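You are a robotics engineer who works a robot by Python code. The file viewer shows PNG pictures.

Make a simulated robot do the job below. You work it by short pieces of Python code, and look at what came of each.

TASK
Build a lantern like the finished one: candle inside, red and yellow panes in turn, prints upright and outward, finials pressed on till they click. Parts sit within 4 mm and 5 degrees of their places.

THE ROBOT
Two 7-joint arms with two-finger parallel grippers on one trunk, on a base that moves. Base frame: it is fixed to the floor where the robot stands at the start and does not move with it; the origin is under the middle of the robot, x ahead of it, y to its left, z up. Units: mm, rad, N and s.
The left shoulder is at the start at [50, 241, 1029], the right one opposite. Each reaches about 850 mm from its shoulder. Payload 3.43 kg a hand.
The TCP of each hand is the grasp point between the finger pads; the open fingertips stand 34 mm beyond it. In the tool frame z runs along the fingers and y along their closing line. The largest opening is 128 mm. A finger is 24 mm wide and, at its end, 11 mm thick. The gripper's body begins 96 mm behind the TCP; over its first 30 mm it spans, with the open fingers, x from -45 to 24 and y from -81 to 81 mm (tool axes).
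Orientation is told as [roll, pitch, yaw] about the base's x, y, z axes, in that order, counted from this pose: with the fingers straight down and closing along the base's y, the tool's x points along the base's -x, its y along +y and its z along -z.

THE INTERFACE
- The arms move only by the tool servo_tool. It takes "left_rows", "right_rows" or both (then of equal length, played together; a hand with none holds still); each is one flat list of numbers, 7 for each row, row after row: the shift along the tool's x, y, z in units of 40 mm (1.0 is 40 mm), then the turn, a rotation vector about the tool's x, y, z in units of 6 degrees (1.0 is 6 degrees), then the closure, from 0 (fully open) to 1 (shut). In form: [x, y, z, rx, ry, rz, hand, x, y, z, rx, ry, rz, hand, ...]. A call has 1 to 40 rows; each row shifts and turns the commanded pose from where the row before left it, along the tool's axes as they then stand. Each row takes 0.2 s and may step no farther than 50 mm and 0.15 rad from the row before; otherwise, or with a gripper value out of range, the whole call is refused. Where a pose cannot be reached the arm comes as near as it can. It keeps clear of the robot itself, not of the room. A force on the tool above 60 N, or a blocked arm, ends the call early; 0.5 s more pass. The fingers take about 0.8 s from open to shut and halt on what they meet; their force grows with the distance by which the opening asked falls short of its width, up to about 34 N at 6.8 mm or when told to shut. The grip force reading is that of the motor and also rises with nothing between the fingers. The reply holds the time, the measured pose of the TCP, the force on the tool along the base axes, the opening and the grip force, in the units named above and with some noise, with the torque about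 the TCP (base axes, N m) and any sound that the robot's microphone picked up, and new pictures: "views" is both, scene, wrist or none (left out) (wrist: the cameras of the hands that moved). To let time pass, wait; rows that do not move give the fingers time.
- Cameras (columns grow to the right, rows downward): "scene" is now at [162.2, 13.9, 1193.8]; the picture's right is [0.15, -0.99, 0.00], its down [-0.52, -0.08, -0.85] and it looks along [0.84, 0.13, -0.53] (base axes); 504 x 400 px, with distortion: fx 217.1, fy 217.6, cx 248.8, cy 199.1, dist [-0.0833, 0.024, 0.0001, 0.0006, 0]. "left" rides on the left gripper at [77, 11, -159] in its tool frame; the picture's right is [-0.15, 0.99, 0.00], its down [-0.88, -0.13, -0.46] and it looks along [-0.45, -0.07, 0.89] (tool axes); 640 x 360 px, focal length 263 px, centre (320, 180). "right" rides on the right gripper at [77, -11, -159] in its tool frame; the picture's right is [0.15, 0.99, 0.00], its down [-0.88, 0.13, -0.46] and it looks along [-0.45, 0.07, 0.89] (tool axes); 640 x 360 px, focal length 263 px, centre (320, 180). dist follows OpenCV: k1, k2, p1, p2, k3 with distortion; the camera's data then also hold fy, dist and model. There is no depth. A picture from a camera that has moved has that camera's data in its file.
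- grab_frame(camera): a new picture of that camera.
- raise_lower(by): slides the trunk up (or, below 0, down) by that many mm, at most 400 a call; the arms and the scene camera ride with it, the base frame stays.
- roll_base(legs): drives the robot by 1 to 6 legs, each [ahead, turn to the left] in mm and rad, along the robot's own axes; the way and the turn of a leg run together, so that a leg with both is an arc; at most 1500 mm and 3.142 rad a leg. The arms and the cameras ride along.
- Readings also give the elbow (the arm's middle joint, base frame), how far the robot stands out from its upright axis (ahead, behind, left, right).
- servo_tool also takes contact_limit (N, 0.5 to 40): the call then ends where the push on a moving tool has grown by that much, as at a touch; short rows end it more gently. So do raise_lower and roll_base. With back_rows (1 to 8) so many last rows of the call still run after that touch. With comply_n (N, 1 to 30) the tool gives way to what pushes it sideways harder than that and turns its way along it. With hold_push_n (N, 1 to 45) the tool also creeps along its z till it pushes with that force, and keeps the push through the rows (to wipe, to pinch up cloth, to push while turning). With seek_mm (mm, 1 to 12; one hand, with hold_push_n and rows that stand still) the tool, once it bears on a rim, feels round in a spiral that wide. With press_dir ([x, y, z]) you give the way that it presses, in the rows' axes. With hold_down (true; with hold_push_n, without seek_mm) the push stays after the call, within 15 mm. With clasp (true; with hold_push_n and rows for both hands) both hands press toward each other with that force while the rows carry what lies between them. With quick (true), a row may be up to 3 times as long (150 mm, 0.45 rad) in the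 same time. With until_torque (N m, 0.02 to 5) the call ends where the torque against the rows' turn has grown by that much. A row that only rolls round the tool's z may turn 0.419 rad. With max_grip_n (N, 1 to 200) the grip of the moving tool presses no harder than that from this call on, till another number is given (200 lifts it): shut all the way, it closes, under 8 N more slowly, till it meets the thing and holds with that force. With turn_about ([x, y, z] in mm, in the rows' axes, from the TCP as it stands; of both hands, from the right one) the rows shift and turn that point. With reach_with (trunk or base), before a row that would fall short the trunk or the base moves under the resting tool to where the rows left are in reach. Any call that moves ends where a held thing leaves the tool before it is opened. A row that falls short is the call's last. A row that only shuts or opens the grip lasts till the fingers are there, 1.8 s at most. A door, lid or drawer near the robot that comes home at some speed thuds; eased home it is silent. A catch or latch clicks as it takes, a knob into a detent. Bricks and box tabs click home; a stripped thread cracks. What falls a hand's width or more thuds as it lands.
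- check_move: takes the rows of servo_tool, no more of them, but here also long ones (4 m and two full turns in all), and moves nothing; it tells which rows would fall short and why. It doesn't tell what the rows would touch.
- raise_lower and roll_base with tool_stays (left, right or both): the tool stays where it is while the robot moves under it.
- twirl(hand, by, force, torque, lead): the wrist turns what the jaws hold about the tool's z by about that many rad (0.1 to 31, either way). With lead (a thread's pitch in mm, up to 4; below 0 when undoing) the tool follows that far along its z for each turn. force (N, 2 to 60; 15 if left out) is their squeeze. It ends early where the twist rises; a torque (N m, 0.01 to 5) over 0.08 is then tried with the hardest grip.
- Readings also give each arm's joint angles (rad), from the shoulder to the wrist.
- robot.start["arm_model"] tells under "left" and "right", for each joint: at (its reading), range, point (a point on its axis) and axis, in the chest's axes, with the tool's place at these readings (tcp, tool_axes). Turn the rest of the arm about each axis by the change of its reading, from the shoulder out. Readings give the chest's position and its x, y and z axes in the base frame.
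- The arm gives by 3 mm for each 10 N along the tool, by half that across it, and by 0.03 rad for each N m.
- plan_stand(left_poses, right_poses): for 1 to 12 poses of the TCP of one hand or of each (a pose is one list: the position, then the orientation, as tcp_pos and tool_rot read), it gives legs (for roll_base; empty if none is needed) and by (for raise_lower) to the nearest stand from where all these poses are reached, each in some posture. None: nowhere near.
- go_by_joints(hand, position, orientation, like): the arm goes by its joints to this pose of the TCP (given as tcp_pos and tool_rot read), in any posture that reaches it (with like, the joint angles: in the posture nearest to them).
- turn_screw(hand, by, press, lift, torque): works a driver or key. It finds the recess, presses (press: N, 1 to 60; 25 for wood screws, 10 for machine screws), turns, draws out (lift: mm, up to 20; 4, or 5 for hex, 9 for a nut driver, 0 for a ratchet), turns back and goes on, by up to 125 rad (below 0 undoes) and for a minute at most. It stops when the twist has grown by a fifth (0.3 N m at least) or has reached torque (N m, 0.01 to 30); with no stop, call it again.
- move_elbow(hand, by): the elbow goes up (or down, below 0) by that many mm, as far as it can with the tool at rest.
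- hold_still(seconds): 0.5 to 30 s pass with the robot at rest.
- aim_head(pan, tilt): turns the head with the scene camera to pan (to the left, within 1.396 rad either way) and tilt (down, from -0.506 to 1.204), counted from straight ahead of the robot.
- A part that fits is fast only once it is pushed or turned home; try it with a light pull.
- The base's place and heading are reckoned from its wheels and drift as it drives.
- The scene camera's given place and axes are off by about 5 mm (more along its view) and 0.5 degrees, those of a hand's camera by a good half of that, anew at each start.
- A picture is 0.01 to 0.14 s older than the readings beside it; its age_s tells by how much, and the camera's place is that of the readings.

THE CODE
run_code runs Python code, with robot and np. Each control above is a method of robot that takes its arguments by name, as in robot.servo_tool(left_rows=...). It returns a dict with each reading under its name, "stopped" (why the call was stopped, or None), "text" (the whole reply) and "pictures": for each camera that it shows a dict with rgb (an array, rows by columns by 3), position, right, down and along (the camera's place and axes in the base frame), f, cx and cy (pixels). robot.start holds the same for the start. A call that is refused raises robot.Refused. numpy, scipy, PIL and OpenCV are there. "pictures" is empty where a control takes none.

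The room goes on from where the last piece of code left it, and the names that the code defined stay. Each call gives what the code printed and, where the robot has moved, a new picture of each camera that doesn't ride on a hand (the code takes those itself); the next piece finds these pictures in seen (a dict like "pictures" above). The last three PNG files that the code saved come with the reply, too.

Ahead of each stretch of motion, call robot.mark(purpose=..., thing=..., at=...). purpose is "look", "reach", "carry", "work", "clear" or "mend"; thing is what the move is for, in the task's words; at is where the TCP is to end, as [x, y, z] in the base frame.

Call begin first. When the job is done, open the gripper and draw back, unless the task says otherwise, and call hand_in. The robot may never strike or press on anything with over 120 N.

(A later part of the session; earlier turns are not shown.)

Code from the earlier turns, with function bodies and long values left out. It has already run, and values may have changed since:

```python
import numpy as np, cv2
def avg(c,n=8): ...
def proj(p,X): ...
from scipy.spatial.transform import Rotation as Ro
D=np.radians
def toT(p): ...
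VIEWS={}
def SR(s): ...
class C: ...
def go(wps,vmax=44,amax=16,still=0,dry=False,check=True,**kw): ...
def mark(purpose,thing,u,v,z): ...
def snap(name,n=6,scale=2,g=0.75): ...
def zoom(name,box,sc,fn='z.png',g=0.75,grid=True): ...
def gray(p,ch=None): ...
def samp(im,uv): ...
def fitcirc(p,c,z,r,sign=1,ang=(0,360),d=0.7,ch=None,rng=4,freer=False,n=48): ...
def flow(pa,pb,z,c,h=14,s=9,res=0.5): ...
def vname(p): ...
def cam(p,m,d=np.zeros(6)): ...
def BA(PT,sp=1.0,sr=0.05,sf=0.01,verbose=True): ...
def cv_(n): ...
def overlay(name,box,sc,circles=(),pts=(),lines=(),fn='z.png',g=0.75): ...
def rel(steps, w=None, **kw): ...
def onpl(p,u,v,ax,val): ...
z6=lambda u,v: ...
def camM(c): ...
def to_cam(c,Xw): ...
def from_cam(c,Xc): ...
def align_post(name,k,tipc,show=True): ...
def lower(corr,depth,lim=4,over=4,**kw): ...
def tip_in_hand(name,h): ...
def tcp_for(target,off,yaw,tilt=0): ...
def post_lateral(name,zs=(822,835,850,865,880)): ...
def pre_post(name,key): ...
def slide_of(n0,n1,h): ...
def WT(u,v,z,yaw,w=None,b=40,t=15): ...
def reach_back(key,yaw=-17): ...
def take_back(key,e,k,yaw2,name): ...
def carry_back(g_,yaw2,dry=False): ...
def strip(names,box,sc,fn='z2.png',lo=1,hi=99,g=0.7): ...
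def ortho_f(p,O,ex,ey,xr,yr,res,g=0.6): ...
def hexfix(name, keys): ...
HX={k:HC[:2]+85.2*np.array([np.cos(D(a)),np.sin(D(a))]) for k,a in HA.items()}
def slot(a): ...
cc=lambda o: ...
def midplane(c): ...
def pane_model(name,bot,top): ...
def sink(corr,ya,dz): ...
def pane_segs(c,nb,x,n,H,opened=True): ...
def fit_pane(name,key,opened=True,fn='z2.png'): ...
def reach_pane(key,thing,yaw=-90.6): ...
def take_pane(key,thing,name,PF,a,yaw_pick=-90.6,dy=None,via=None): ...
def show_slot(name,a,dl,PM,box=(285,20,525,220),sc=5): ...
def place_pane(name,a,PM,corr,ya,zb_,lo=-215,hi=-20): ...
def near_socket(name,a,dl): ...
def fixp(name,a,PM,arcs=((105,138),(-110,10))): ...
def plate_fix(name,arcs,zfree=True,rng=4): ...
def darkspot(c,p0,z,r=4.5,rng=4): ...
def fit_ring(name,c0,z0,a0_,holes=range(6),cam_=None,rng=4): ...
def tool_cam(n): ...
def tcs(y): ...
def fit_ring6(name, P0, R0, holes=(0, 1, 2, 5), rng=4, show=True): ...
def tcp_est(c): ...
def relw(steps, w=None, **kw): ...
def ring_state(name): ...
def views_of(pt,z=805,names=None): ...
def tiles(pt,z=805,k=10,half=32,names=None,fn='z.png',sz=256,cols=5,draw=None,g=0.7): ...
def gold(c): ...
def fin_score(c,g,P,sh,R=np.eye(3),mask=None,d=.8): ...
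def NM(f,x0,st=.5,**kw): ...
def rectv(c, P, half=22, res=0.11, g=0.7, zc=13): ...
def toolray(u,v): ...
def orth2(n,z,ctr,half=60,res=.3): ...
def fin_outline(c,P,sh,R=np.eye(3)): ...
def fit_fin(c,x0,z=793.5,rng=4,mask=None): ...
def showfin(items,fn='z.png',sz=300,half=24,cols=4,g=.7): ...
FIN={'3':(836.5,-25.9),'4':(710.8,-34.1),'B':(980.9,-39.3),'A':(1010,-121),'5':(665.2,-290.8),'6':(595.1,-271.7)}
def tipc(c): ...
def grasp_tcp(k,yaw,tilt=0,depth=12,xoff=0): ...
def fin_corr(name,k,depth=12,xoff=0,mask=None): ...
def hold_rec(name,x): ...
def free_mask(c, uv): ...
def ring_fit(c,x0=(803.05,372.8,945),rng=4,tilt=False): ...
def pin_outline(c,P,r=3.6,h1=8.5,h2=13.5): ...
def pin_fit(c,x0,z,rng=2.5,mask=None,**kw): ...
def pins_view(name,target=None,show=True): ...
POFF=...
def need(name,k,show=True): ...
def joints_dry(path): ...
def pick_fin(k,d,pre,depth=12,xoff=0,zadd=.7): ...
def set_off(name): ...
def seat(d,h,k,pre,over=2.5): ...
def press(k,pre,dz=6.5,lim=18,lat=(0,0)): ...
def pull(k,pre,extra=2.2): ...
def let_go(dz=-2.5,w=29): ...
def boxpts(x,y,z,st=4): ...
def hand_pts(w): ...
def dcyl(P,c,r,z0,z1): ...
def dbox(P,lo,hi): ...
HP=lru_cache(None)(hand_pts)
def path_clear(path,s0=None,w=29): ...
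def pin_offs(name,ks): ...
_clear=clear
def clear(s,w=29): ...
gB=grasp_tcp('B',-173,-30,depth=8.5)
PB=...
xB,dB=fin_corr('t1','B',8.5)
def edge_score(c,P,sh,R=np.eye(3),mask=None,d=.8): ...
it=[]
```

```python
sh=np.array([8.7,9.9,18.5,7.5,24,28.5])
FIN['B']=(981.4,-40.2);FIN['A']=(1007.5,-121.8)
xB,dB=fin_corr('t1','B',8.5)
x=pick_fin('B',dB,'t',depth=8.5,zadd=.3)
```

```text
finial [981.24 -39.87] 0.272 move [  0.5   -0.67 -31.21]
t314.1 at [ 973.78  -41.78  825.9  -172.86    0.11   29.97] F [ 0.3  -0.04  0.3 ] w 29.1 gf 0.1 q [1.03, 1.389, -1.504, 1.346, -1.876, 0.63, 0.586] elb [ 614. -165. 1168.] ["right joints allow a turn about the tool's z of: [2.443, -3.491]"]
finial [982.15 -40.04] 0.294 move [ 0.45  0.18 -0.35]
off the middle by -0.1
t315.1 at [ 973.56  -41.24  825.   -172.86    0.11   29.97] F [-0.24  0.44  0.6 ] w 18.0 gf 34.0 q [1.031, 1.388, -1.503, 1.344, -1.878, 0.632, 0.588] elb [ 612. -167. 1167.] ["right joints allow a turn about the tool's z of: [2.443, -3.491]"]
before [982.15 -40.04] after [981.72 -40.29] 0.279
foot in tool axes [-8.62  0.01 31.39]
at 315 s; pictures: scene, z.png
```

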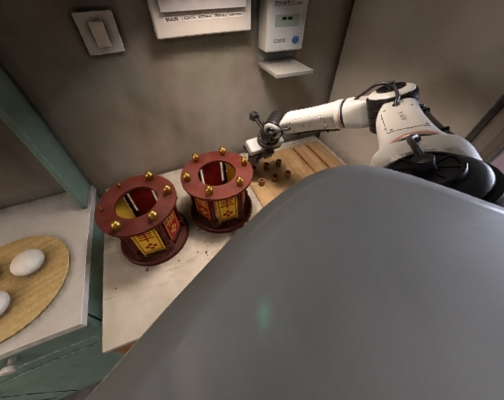

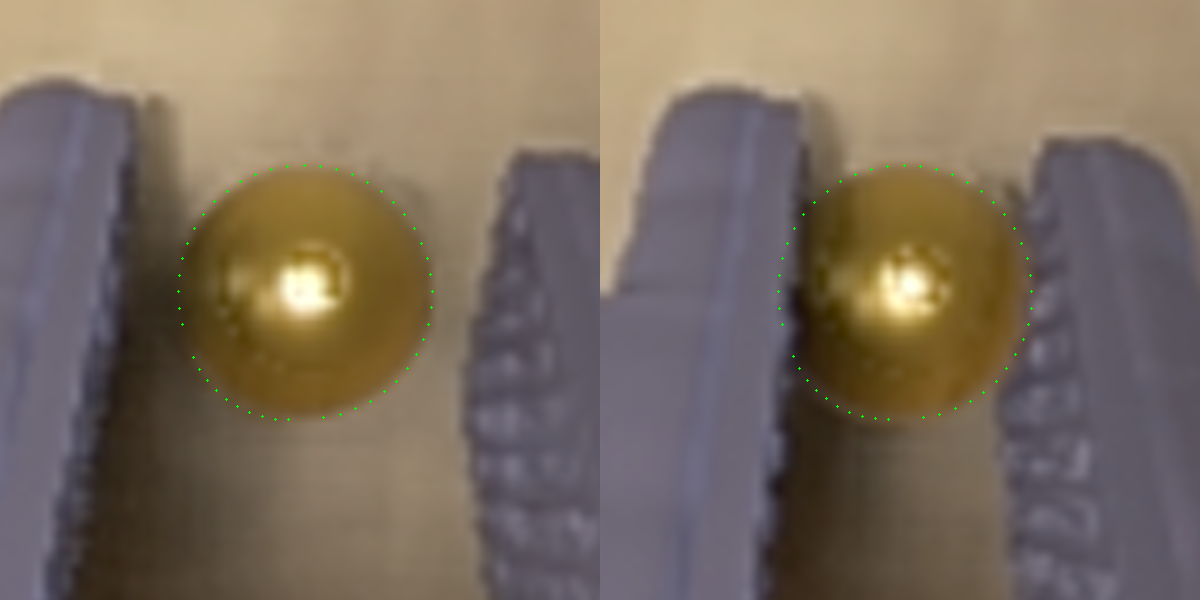

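```python
set_off('t3')
tg=tcp_for([*(HX['s3']+[-1,-1]),971],C.off,-173,-30);print(tg)
mark('carry','finial',tg[0],tg[1],tg[2]-26)
pth=[WT(C.s[0]-6,C.s[1],895,-173,b=45,t=-30),WT(900,-18,1042,-173,b=60,t=-30),WT(tg[0],tg[1]-10,1042,-173,b=35,t=-30),WT(*tg,-173,t=-30)]
path_clear(pth,w=19)
go(pth,still=1)
snap('t4');d,h=need('t4','s3')
```

```text
off [-6.84 -0.18 33.84]
[ 866.72  409.64 1003.73]
{'fing-lantern': 41.5, 'holder': 15.5, 'board': 20.0, 'body-lantern': 33.1, 'body-ledge': 46.1, 'cam-ledge': 36.1, 'wrist-lantern': 48.2, 'wrist-ledge': 32.0}
t319.2 at [ 867.53  409.45 1005.9  -173.09   -0.29   29.97] F [0.34 0.25 0.3 ] w 18.0 gf 33.7 q [1.419, 0.466, -1.323, 1.433, -2.243, 1.6, 1.314] elb [ 701.  100. 1167.] ["right joints allow a turn about the tool's z of: [2.094, -4.363]"]
ring [801.12 371.77 946.69] 3.16 foot [874.1  411.78 971.19] needs [ 0.89 -1.25] foot over ring 24.5
at 319 s; pictures: scene, r.png, z.png
```

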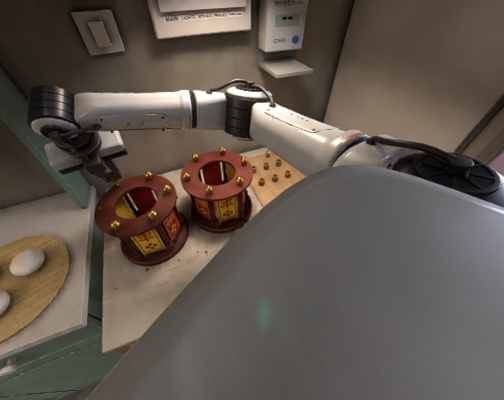

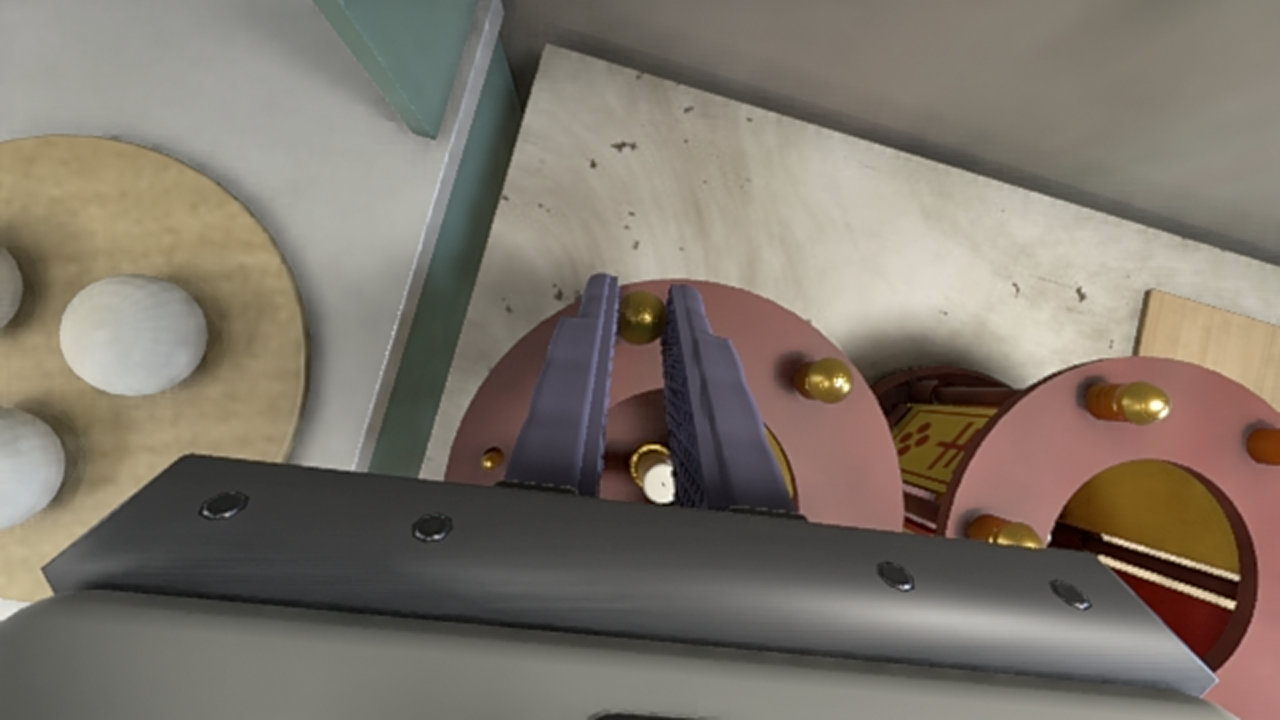

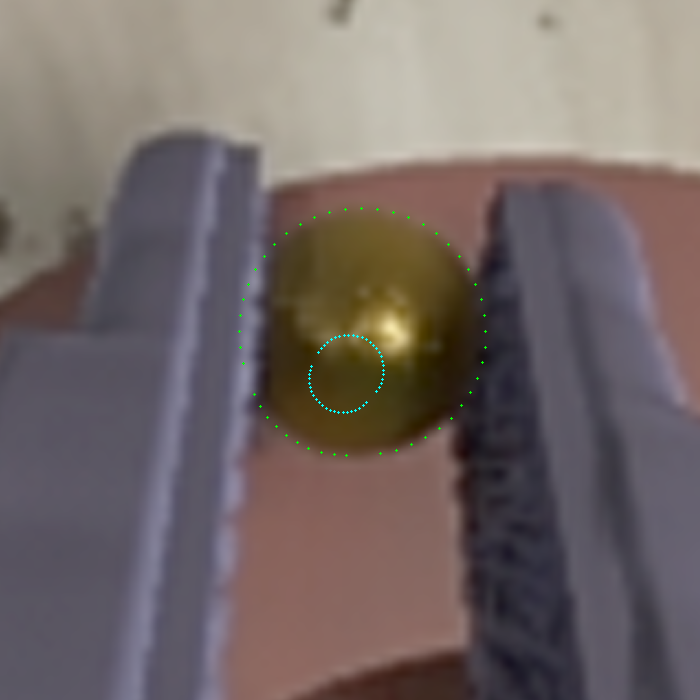

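```python
c=cv_('t4');x,q=ring_fit(c);dl=x[:2]-[803.05,372.8]
y2,q2=fit_fin(c,HX['s2']+dl+[-1.3,.6],x[2],rng=2);y4,q4=pin_fit(c,HX['s4']+dl+POFF['s4'],x[2],r=3.3,h1=7.5,h2=14.5)
print('s2',y2-HX['s2']-dl,'s4',y4-HX['s4']-dl,'dist',np.linalg.norm(y2-y4))
m=(y2+y4)/2;e=(y4-y2);n=np.array([e[1],-e[0]]);p3=m+n/np.linalg.norm(n)*np.linalg.norm(e)/(2*np.sqrt(3))
print('s3 from neighbours',p3,'from ring',HX['s3']+dl+POFF['s3'],'foot',from_cam(c,C.fc))
overlay('t4',(210,120,470,280),5,[(x,103),(x,54.3),([*y4,x[2]],3.5),([*y2,x[2]],8.7),([*y2,x[2]+18.5],9.9)],fn='z1.png')
```

```text
s2 [-0.92  1.2 ] s4 [-0.13 -0.92] dist 145.32588485335165
s3 from neighbours [875.55 411.05] from ring [874.99 410.53] foot [874.1  411.78 971.19]
at 319 s; pictures: z1.png
```

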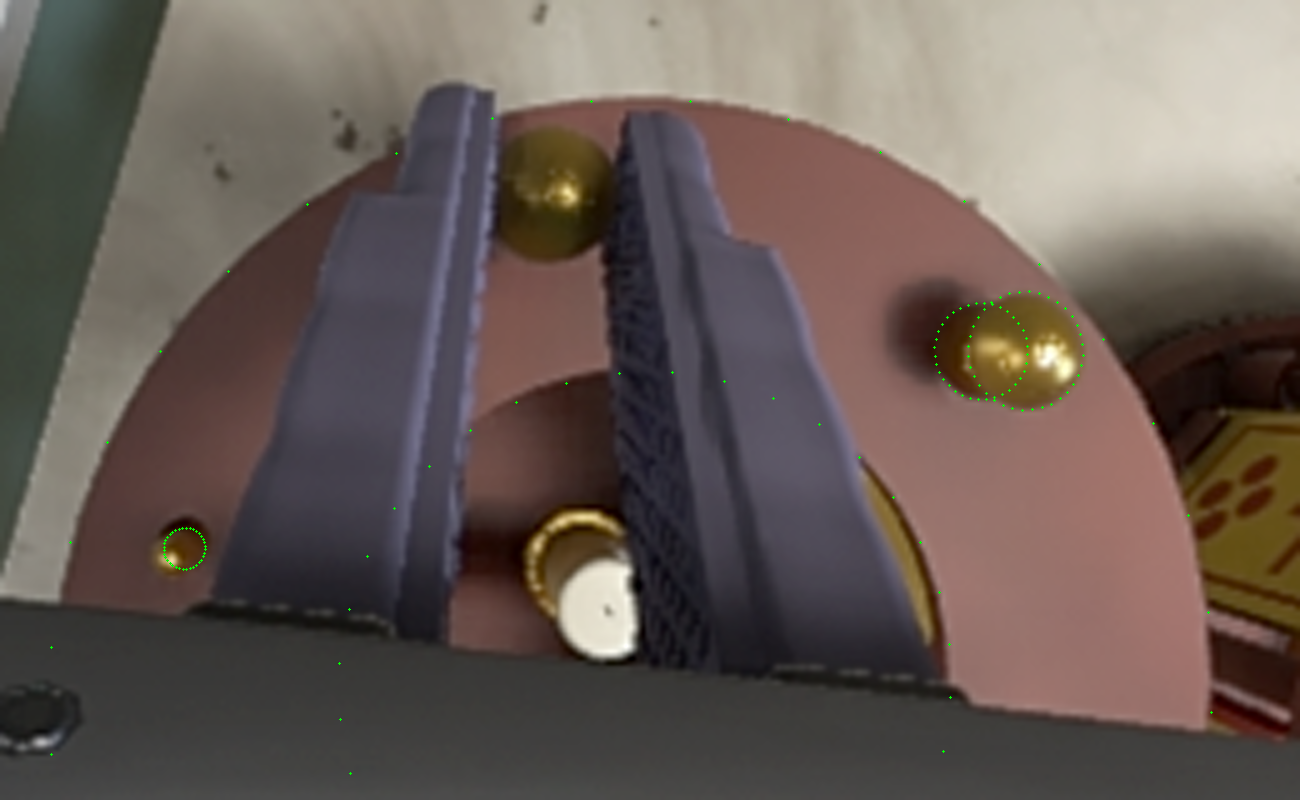

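```python
POFF['s3']=POFF['s3']+[.3,.25]
d2,h2=seat(np.array([1.1,-.9]),h+.5,'s3','t',over=3)
snapped='heard' in C.r
if h2<2.5 and not snapped:
    r=press('s3','t',dz=4);snapped='heard' in r
print('snapped',snapped)
if snapped: pull('s3','t')
```

```text
t321.0 at [ 867.79  408.5   978.7  -173.09   -0.17   29.97] F [0.33 0.15 2.  ] w 18.0 gf 34.6 q [1.374, 0.471, -1.342, 1.431, -2.274, 1.555, 1.33] elb [ 701.   96. 1153.] ["right joints allow a turn about the tool's z of: [1.92, -4.538]"]
ring [801.65 372.16 947.  ] 3.23 foot [875.73 410.55 944.5 ] needs [0.1  0.62] foot over ring -2.5
above home by reading -2.2
t322.0 at [ 867.45  407.54  976.5  -173.03   -0.17   30.25] F [-0.59  0.09  6.7 ] w 18.0 gf 34.0 q [1.37, 0.471, -1.346, 1.431, -2.281, 1.553, 1.333] elb [ 702.   96. 1155.] ["right joints allow a turn about the tool's z of: [1.92, -4.538]", 'heard: snap']
ring [801.22 371.21 947.14] 3.31 foot [875.92 409.37 943.44] needs [-0.53  0.86] foot over ring -3.7
snapped True
t323.3 at [ 868.05  406.84  978.   -173.09    0.06   30.08] F [-0.13 -0.18 -2.1 ] w 18.0 gf 34.2 q [1.375, 0.471, -1.344, 1.428, -2.274, 1.559, 1.328] elb [ 700.   97. 1151.] ["right joints allow a turn about the tool's z of: [1.92, -4.538]"]
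ring before [800.94 371.83 945.62  -0.92  -1.42] after [803.37 370.83 946.86   0.07   0.06] foot over ring before -3.4 after -2.2
at 323 s; pictures: scene, z.png
```

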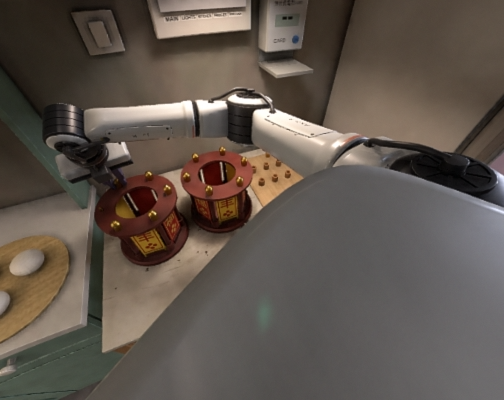

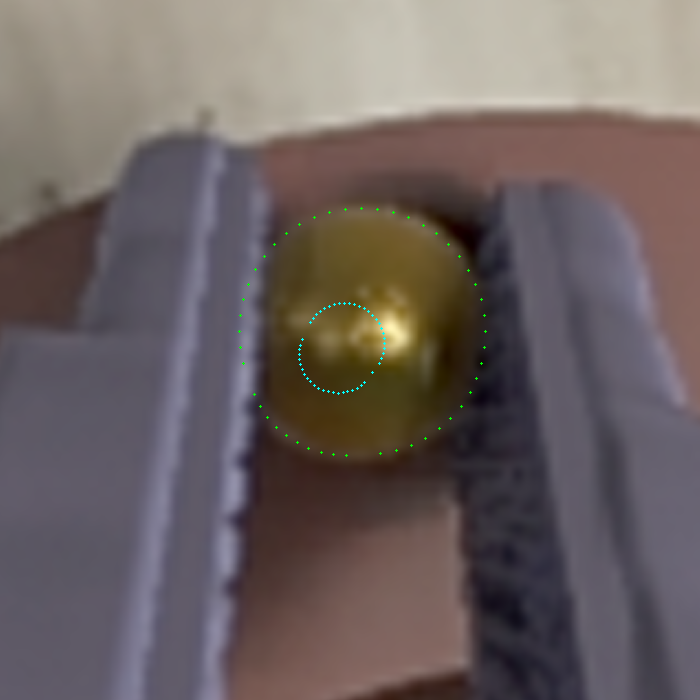

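```python
for yaw,t in ((-178,-32),(-185,-32),(-180,-35)):
    gA=grasp_tcp('A',yaw,t,depth=8.5);print(yaw,t,gA)
    PA=[WT(C.s[0],C.s[1],1042,-173,29,t=-30),WT(875,-32,1040,yaw,29,b=60,t=t),WT(905,-72,885,yaw,29,b=70,t=t),WT(gA[0]-4,gA[1],gA[2]+33,yaw,29,t=t)]
    joints_dry(PA+[WT(*gA,yaw,t=t)]);path_clear(PA+[WT(*gA,yaw,t=t)])
```

```text
-178 -32 [ 997.01 -123.37  824.52]
20 every row is in reach
{'fing-lantern': 41.3, 'holder': 24.5, 'board': 4.7, 'body-lantern': 50.4, 'cam-ledge': 24.0, 'wrist-ledge': 51.6}
-185 -32 [ 996.9  -122.08  824.52]
20 every row is in reach
{'fing-lantern': 41.0, 'holder': 23.7, 'board': 4.7, 'body-lantern': 39.2, 'cam-ledge': 24.1, 'wrist-lantern': 77.6, 'wrist-ledge': 51.3}
-180 -35 [ 996.32 -123.    823.95]
20 every row is in reach
{'fing-lantern': 41.3, 'holder': 25.6, 'board': 4.4, 'body-lantern': 46.8, 'cam-ledge': 29.8, 'wrist-ledge': 65.7}
at 323 s; pictures: scene
```

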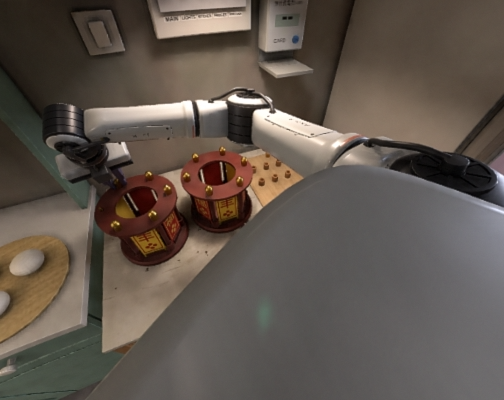

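```python
yaw,t=-178,-33
gA=grasp_tcp('A',yaw,t,depth=8.5)
PA=[WT(C.s[0],C.s[1],1042,-173,29,t=-30),WT(870,-30,1040,yaw,29,b=60,t=t),WT(892,-66,868,yaw,29,b=65,t=t),WT(gA[0]-3,gA[1],gA[2]+31,yaw,29,t=t)]
path_clear(PA+[WT(*gA,yaw,t=t)])
mark('clear','finial',C.s[0],C.s[1],1042)
let_go(-2.9)
snap('t9',scale=0)
mark('reach','finial',*gA)
PA[0]=WT(C.s[0],C.s[1],1042,-173,29,t=-30)
go(PA,still=1)
snap('u1');xA,dA=fin_corr('u1','A',8.5)
```

```text
{'fing-lantern': 42.2, 'holder': 16.4, 'board': 4.6, 'body-lantern': 43.2, 'cam-ledge': 33.4, 'wrist-ledge': 56.2}
t324.3 at [ 866.98  407.81  976.7  -172.98    0.06   30.08] F [-0.11 -0.08  0.4 ] w 28.7 gf 0.1 q [1.372, 0.469, -1.346, 1.428, -2.278, 1.555, 1.33] elb [ 701.   99. 1150.] ["right joints allow a turn about the tool's z of: [1.92, -4.538]"]
t328.8 at [ 992.89 -122.35  853.3  -178.02   -0.17   32.83] F [-0.08  0.11 -0.5 ] w 28.7 gf 0.1 q [1.096, 1.463, -1.569, 1.21, -1.67, 0.565, 0.387] elb [ 600. -180. 1183.] ["right joints allow a turn about the tool's z of: [2.618, -3.316]"]
finial [1005.36 -121.57] 0.222 move [  4.31  -0.39 -28.15]
at 329 s; pictures: scene, r.png, z.png
```

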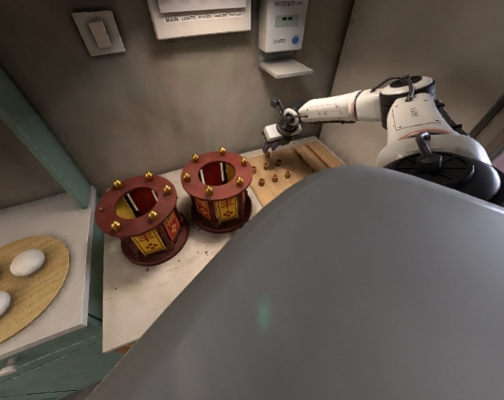

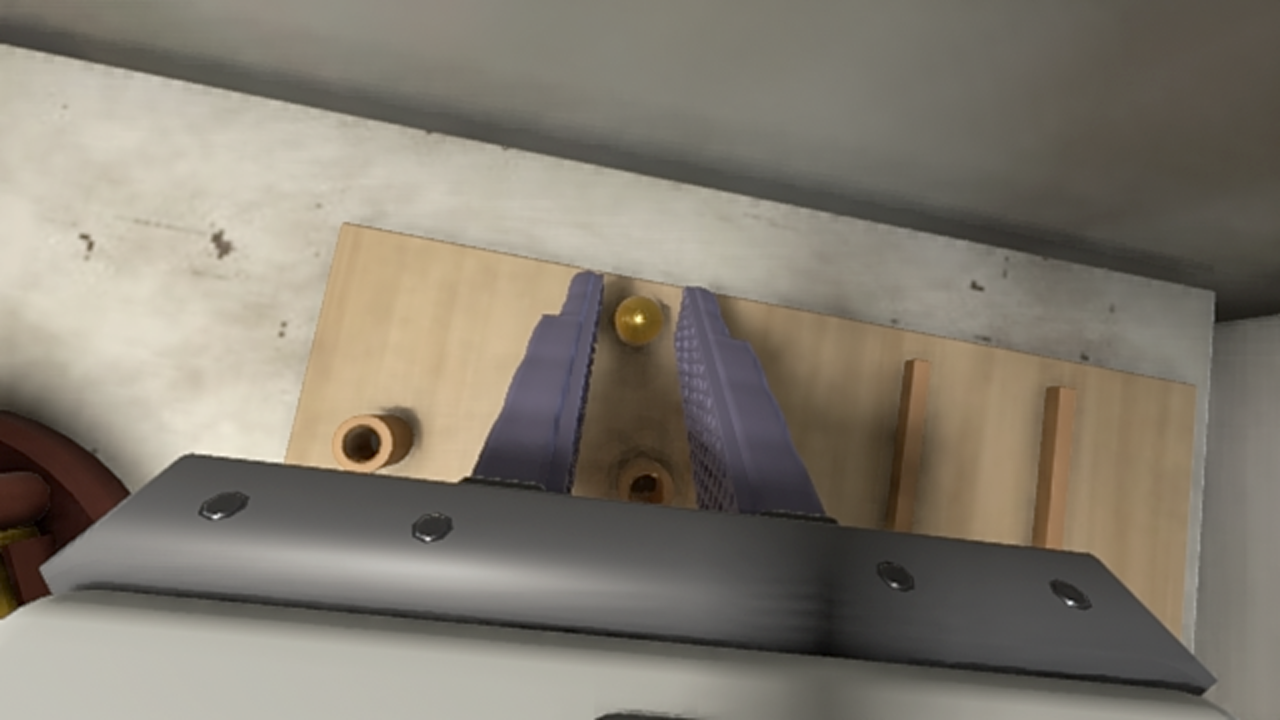

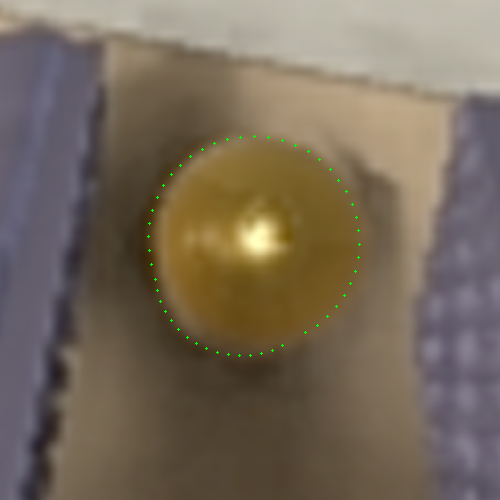

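```python
FIN['A']=tuple(xA)
x=pick_fin('A',dA*[.95,1,1],'u',depth=8.5,zadd=.3)
```

```text
t330.5 at [ 998.63 -123.2   824.1  -178.02   -0.17   32.83] F [0.  0.  0.5] w 28.7 gf 0.1 q [1.042, 1.4, -1.585, 1.124, -1.62, 0.496, 0.353] elb [ 609. -170. 1167.] ["right joints allow a turn about the tool's z of: [2.618, -3.316]"]
finial [1005.97 -123.15] 0.225 move [-0.21  0.41  0.45]
off the middle by -0.4
t331.4 at [ 998.61 -123.3   824.   -178.02   -0.17   32.83] F [0.33 0.86 0.1 ] w 17.8 gf 33.7 q [1.04, 1.4, -1.585, 1.124, -1.62, 0.496, 0.353] elb [ 609. -170. 1167.] ["right joints allow a turn about the tool's z of: [2.618, -3.316]"]
before [1005.97 -123.15] after [1006.08 -123.2 ] 0.253
foot in tool axes [-10.26   0.25  29.68]
at 331 s; pictures: scene, z.png
```

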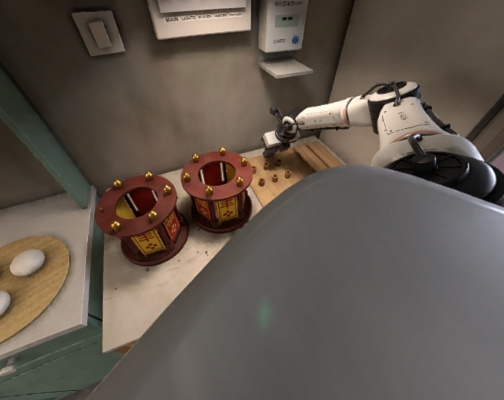

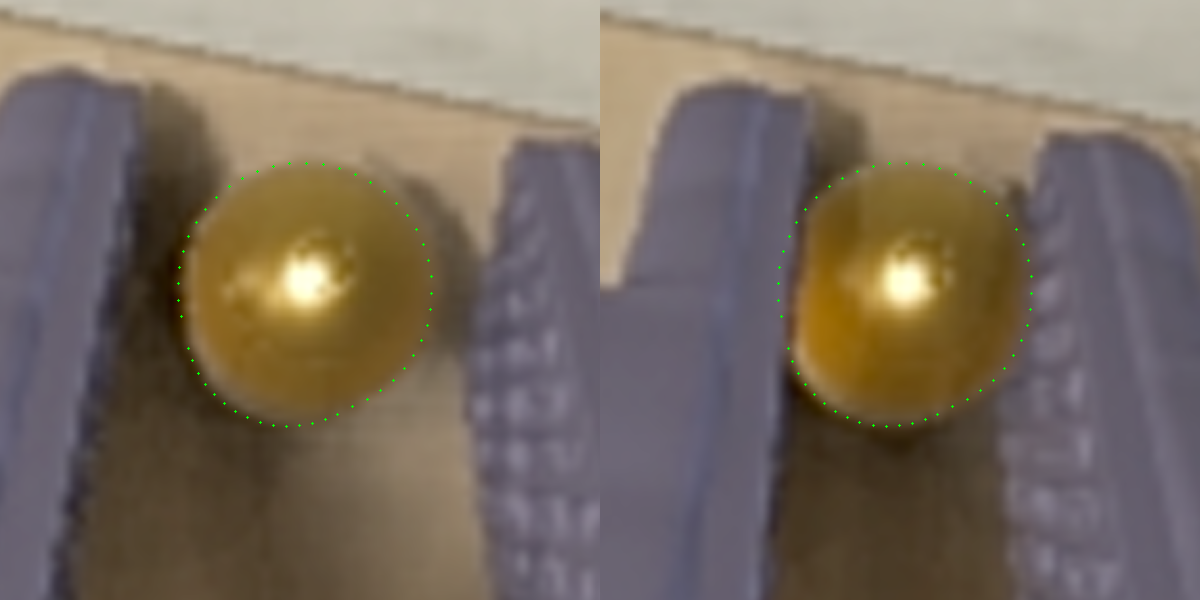

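```python
set_off('u3')
yaw,t=-178,-32.9
tg=tcp_for([*(HX['s4']+[0,-1.5]),972],C.off,yaw,t);print(tg)
mark('carry','finial',tg[0],tg[1],tg[2]-26)
pth=[WT(C.s[0]-4,C.s[1],862,yaw,b=22,t=t),WT(890,-66,870,yaw,b=60,t=t),WT(866,-28,1042,yaw,b=60,t=t),WT(tg[0]+1,tg[1]-8,1042,yaw,b=35,t=t),WT(*tg,yaw,t=t)]
path_clear(pth,w=19)
go(pth,still=1)
snap('u4');d,h=need('u4','s4')
c=cv_('u4');x,q=ring_fit(c);dl=x[:2]-[803.05,372.8];it=[];Y={}
for k in ('s3','s2','s1','s5'):
    if free_mask(c,proj(c,[[*(HX[k]+dl),945],[*(HX[k]+dl),973]])).all():
        y,q=fit_fin(c,HX[k]+dl+POFF[k],x[2],rng=2);Y[k]=y;print(k,y-HX[k]-dl,POFF[k],q)
overlay('u4',(260,70,560,280),4,[(x,103),(x,54.3)]+[([*y,x[2]+18.5],9.9) for y in Y.values()],fn='z1.png')
```

```text
off [-6.91 -0.55 31.54]
[ 795.38  455.37 1002.23]
{'fing-lantern': 41.7, 'holder': 20.6, 'board': 19.6, 'body-lantern': 43.2, 'cam-ledge': 26.6, 'wrist-ledge': 51.2}
t336.0 at [ 795.39  456.83 1002.2  -178.02   -0.06   32.95] F [ 0.05 -0.31  0.6 ] w 17.8 gf 34.4 q [1.442, 0.291, -1.414, 1.48, -2.283, 1.721, 1.609] elb [ 690.  154. 1171.] ["right joints allow a turn about the tool's z of: [1.745, -4.712]"]
ring [801.69 372.33 946.79] 3.35 foot [804.09 457.91 973.09] needs [ 0.04 -1.66] foot over ring 26.3
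s3 [-2.08 -0.39] [-1.4  -0.35] 0.27383937142528647
s2 [-1.06  0.88] [-0.9  0.3] 0.37452551351341584
s1 [-0.18  0.32] [-0.2  1.5] 0.27932829738186093
at 336 s; pictures: scene, r.png, z.png, z1.png
```

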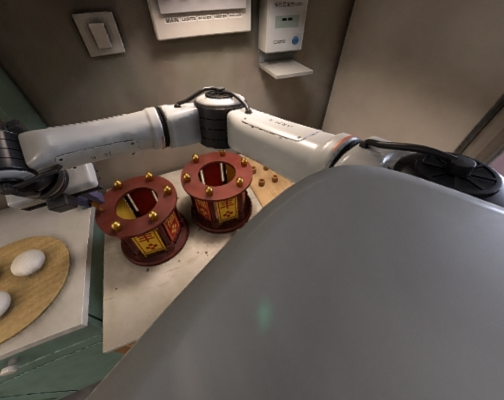

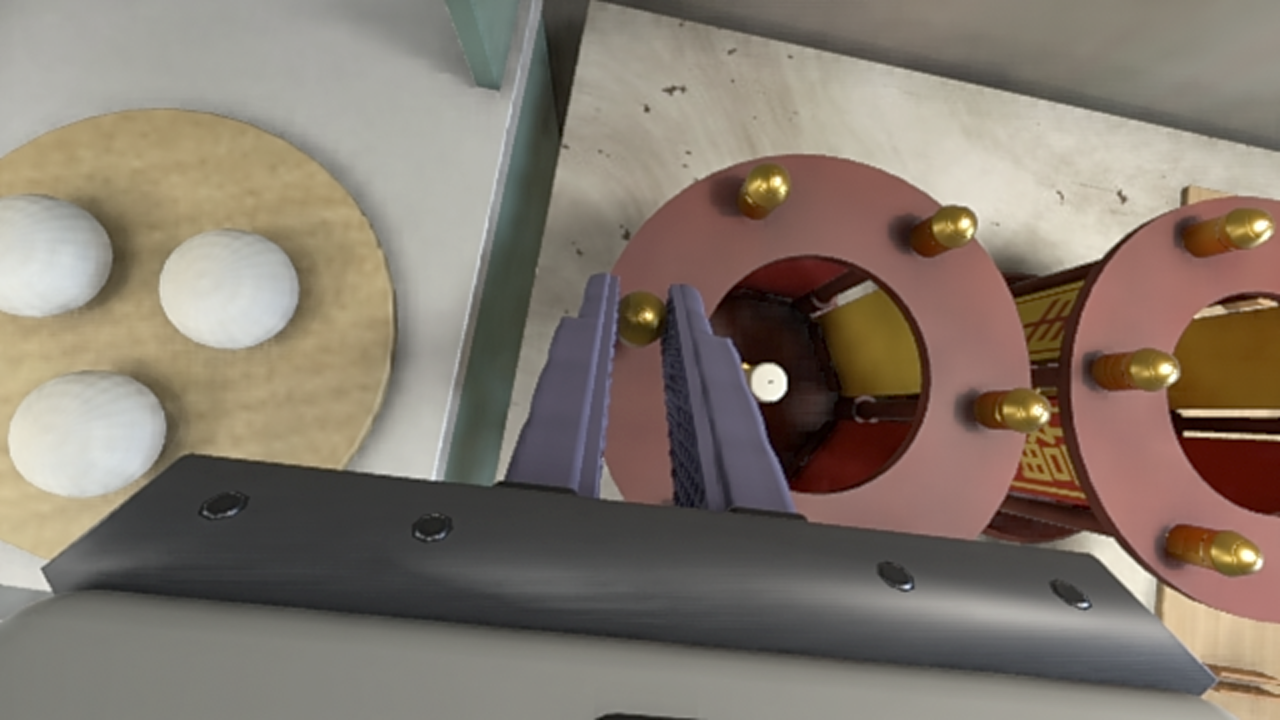

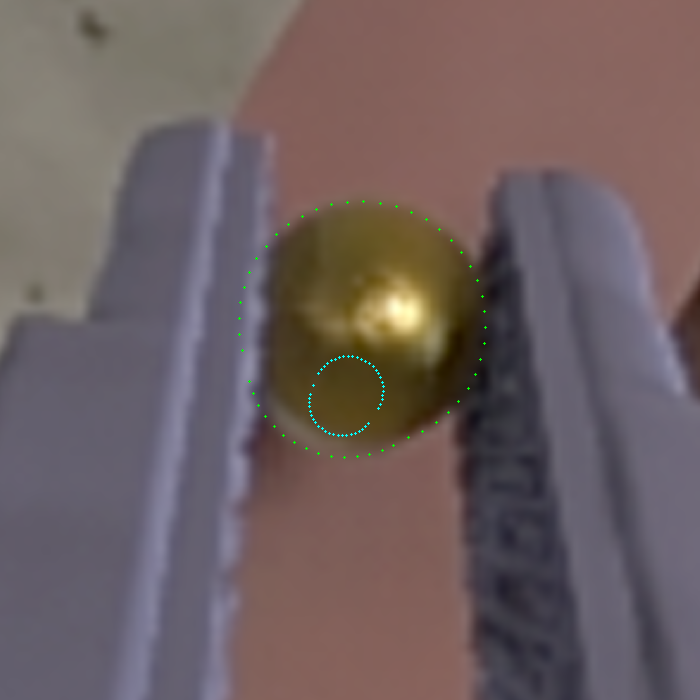

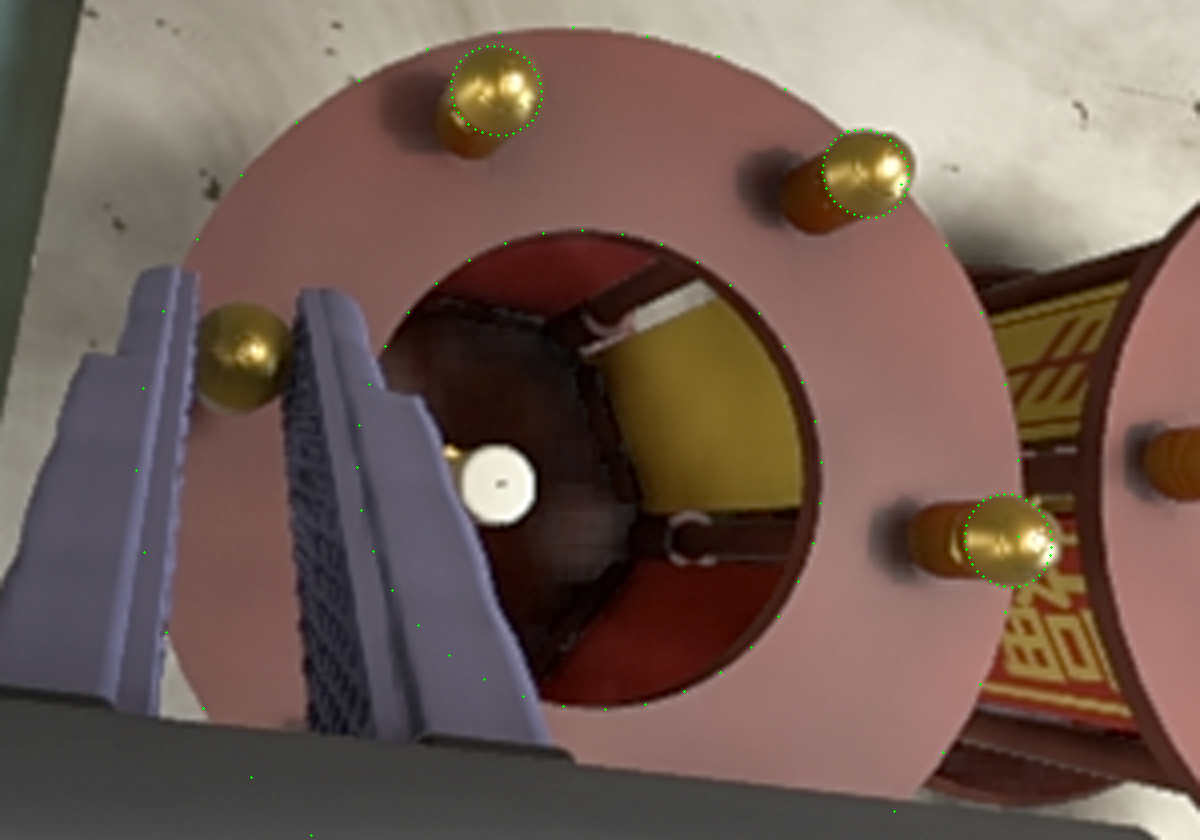

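```python
d2,h2=seat(np.array([0,-1.4]),h+1.5,'s4','u',over=3)
snapped='heard' in C.r
if h2<2.5 and not snapped:
    r=press('s4','u',dz=4);snapped='heard' in r
print('snapped',snapped)
if snapped: pull('s4','u')
```

```text
t338.6 at [ 794.93  455.78  975.9  -178.25   -0.29   33.  ] F [0.01 0.1  0.8 ] w 17.8 gf 34.2 q [1.398, 0.298, -1.442, 1.485, -2.321, 1.682, 1.635] elb [ 691.  152. 1159.] ["right joints allow a turn about the tool's z of: [1.745, -4.887]", 'heard: snap', "stopped in row 9 (right hand): the force on the tool changed by as much as was asked; the commanded pose now lies on the row's line, as far along as the tool got"]
ring [802.57 371.96 945.2 ] 3.3 foot [804.48 456.19 944.2 ] needs [ 0.52 -0.31] foot over ring -1.0
above home by reading 1.5
snapped True
t339.6 at [ 796.13  455.    975.9  -178.02   -0.17   32.77] F [-0.16  0.93 -1.8 ] w 17.8 gf 34.2 q [1.401, 0.298, -1.438, 1.48, -2.314, 1.684, 1.628] elb [ 693.  149. 1159.] ["right joints allow a turn about the tool's z of: [1.745, -4.887]"]
ring before [802.62 372.39 944.89  -0.87   0.06] after [803.35 372.88 945.48  -0.43   0.01] foot over ring before 0.6 after 0.8
at 340 s; pictures: scene, z.png
```

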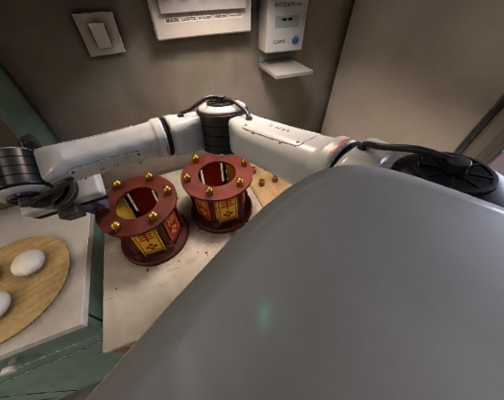

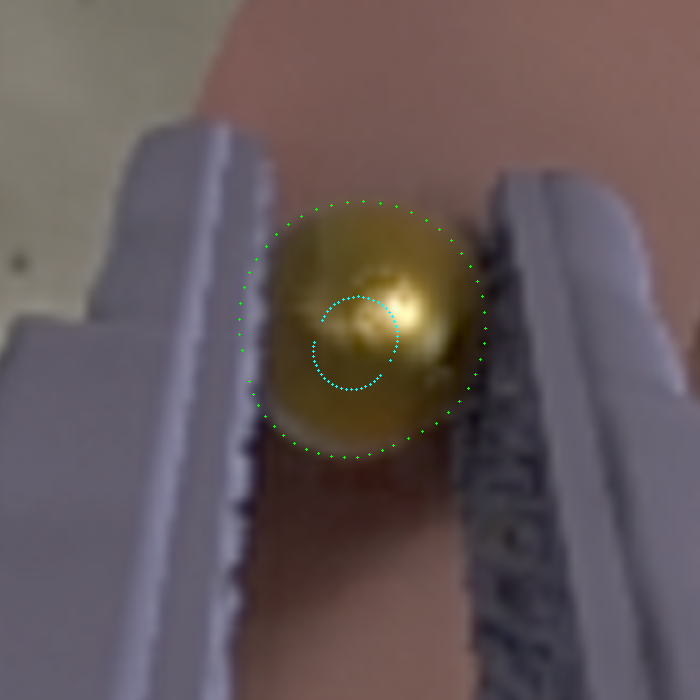

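```python
end=[WT(C.s[0]-8,C.s[1],1045,-178,40,t=-33),WT(690,270,1090,-170,128,t=-30)]
joints_dry(end)
mark('clear','lantern',690,270,1090)
let_go(-2.8)
end[0]=WT(C.s[0]-8,C.s[1],1045,-178,40,t=-33)
go(end,still=3)
snap('v1',8)
VIEWS['sc_v1']=toT(avg('scene',8));zoom('sc_v1',(85,140,265,275),7,fn='z1.png')
```

```text
9 every row is in reach
t340.5 at [ 793.68  454.15  974.9  -178.13    0.     32.89] F [-0.67 -1.11 -0.4 ] w 28.6 gf 0.1 q [1.396, 0.302, -1.44, 1.485, -2.318, 1.682, 1.632] elb [ 690.  149. 1156.] ["right joints allow a turn about the tool's z of: [1.745, -4.887]"]
t343.0 at [ 690.75  268.32 1090.9  -170.23    0.11   30.25] F [0.64 0.21 0.1 ] w 128.1 gf 0.1 q [1.803, 0.864, -1.459, 2.342, -1.775, 1.812, 1.792] elb [ 692.  -24. 1257.] ["right joints allow a turn about the tool's z of: [1.222, -4.712]"]
z1.png box (85, 140, 265, 275) scale 7
at 343 s; pictures: scene, r.png, z1.png
```

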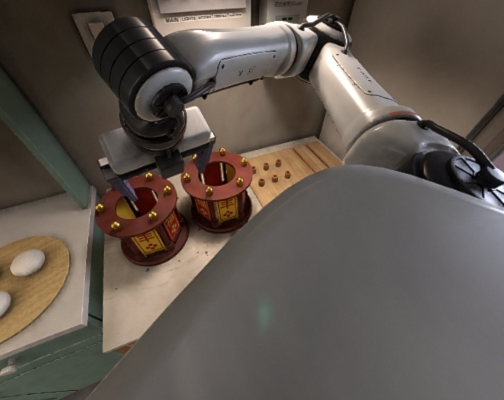

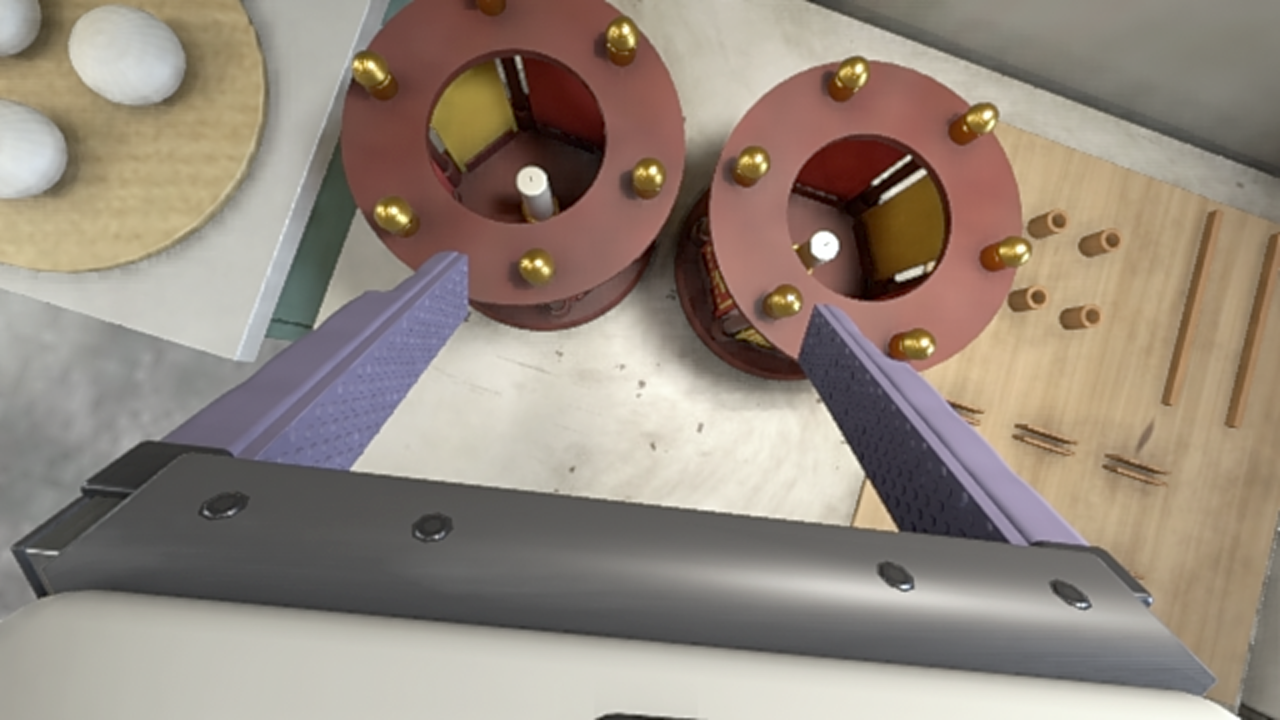

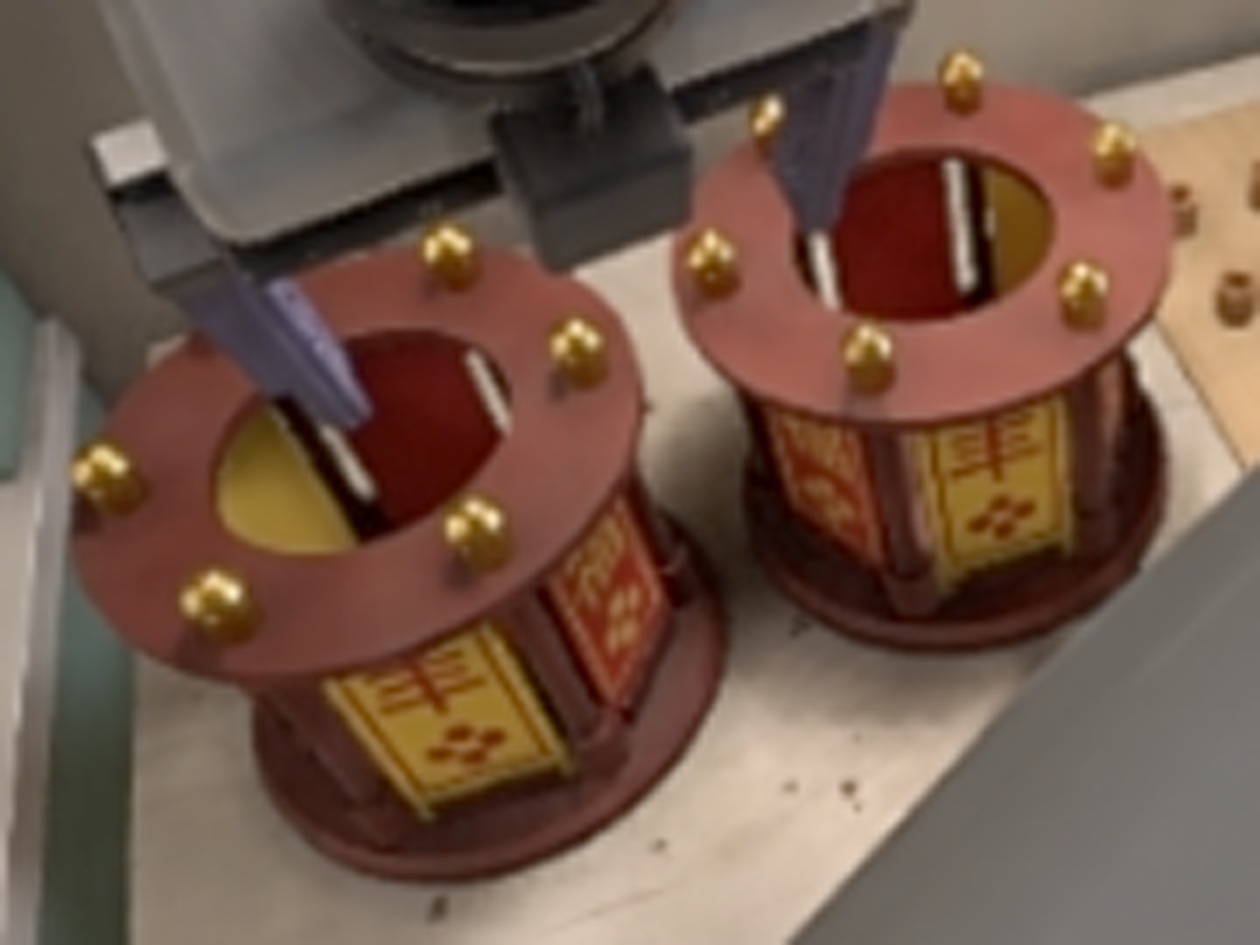

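```python
c=cv_('v1');rgb=np.sqrt(c['rgb'].astype(float)+2)
def okpx(uv):
    u,v=uv[:,0],uv[:,1]
    fl=(u<238)&(v>122)&(v>122+(222-u)*.62);fr=(u>396)&(v>148)&(v>148+(u-414)*.7)
    return ~fl&~fr&(v>3)&(v<220)
def ring2(P0):
    a=D(np.arange(0,360,3.));e=np.stack([np.cos(a),np.sin(a),0*a],1);P0=np.array(P0,float);ms=[okpx(proj(c,P0+r*e)) for r in (103,54.3)]
    def sc(x):
        R=Ro.from_rotvec([D(x[3]),D(x[4]),0]).as_matrix() if len(x)>3 else np.eye(3);s=0
        for r,m in zip((103,54.3),ms):
            ee=e[m]@R.T;p=proj(c,x[:3]+r*ee);t=proj(c,x[:3]+r*(ee+.01*np.cross([0,0,1],ee)))-p;t/=np.linalg.norm(t,axis=1)[:,None];n=np.c_[-t[:,1],t[:,0]]
            s+=np.sum(np.sqrt(sum((samp(rgb[:,:,k],p+.7*n)-samp(rgb[:,:,k],p-.7*n))**2 for k in range(3)))**.7)
        return -s/sum(m.sum() for m in ms)
    x=min((P0+[i,j,k] for i in range(-5,6) for j in range(-5,6) for k in (-3,0,3)),key=sc);x=NM(sc,x).x
    return x,NM(sc,np.r_[x,0,0],st=.3).x
circ=[]
for nm,P0,a0 in (('built',(803,372.8,945),27.6),('finished',(823,143.5,945),-89)):
    x,xt=ring2(P0);print(nm,'ring',x,'with tilt',xt);circ+=[(x,103),(x,54.3)]
    for i in range(6):
        p=x[:2]+84.5*np.array([np.cos(D(a0+60*i)),np.sin(D(a0+60*i))])
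        if proj(c,[*p,973])[0][1]<4: continue
        y,q=fit_fin(c,p,x[2],rng=3);d=y-x[:2];print('   finial r %.1f angle %.1f'%(np.linalg.norm(d),np.degrees(np.arctan2(d[1],d[0]))));circ.append(([*y,x[2]+18.5],9.9))
    cd=fitcirc(c,x[:2],877.4+x[2]-945,11,sign=-1,rng=5,ch=[0,.5,.5])[0];print('   candle top off the ring centre',cd-x[:2])
overlay('v1',(160,0,530,200),3,circ,fn='z.png')
strip(['sc_o1','sc_v1'],(90,165,200,270),6)
```

```text
built ring [802.83 369.99 944.05] with tilt [802.62 370.05 944.48  -0.58  -0.02]
   finial r 83.6 angle 88.5
   finial r 85.9 angle 147.5
   finial r 84.9 angle -153.4
   finial r 84.1 angle -92.8
   finial r 83.8 angle -31.8
   candle top off the ring centre [-0.94 -1.02]
finished ring [824.68 144.91 946.24] with tilt [825.13 144.78 945.29  -0.76  -0.12]
   finial r 85.3 angle -90.1
   finial r 84.9 angle -30.5
   finial r 84.3 angle 29.7
   finial r 84.3 angle 89.7
   finial r 84.5 angle 149.8
   finial r 84.6 angle -150.1
   candle top off the ring centre [-0.1  -0.28]
at 343 s; pictures: z.png, z2.png
```

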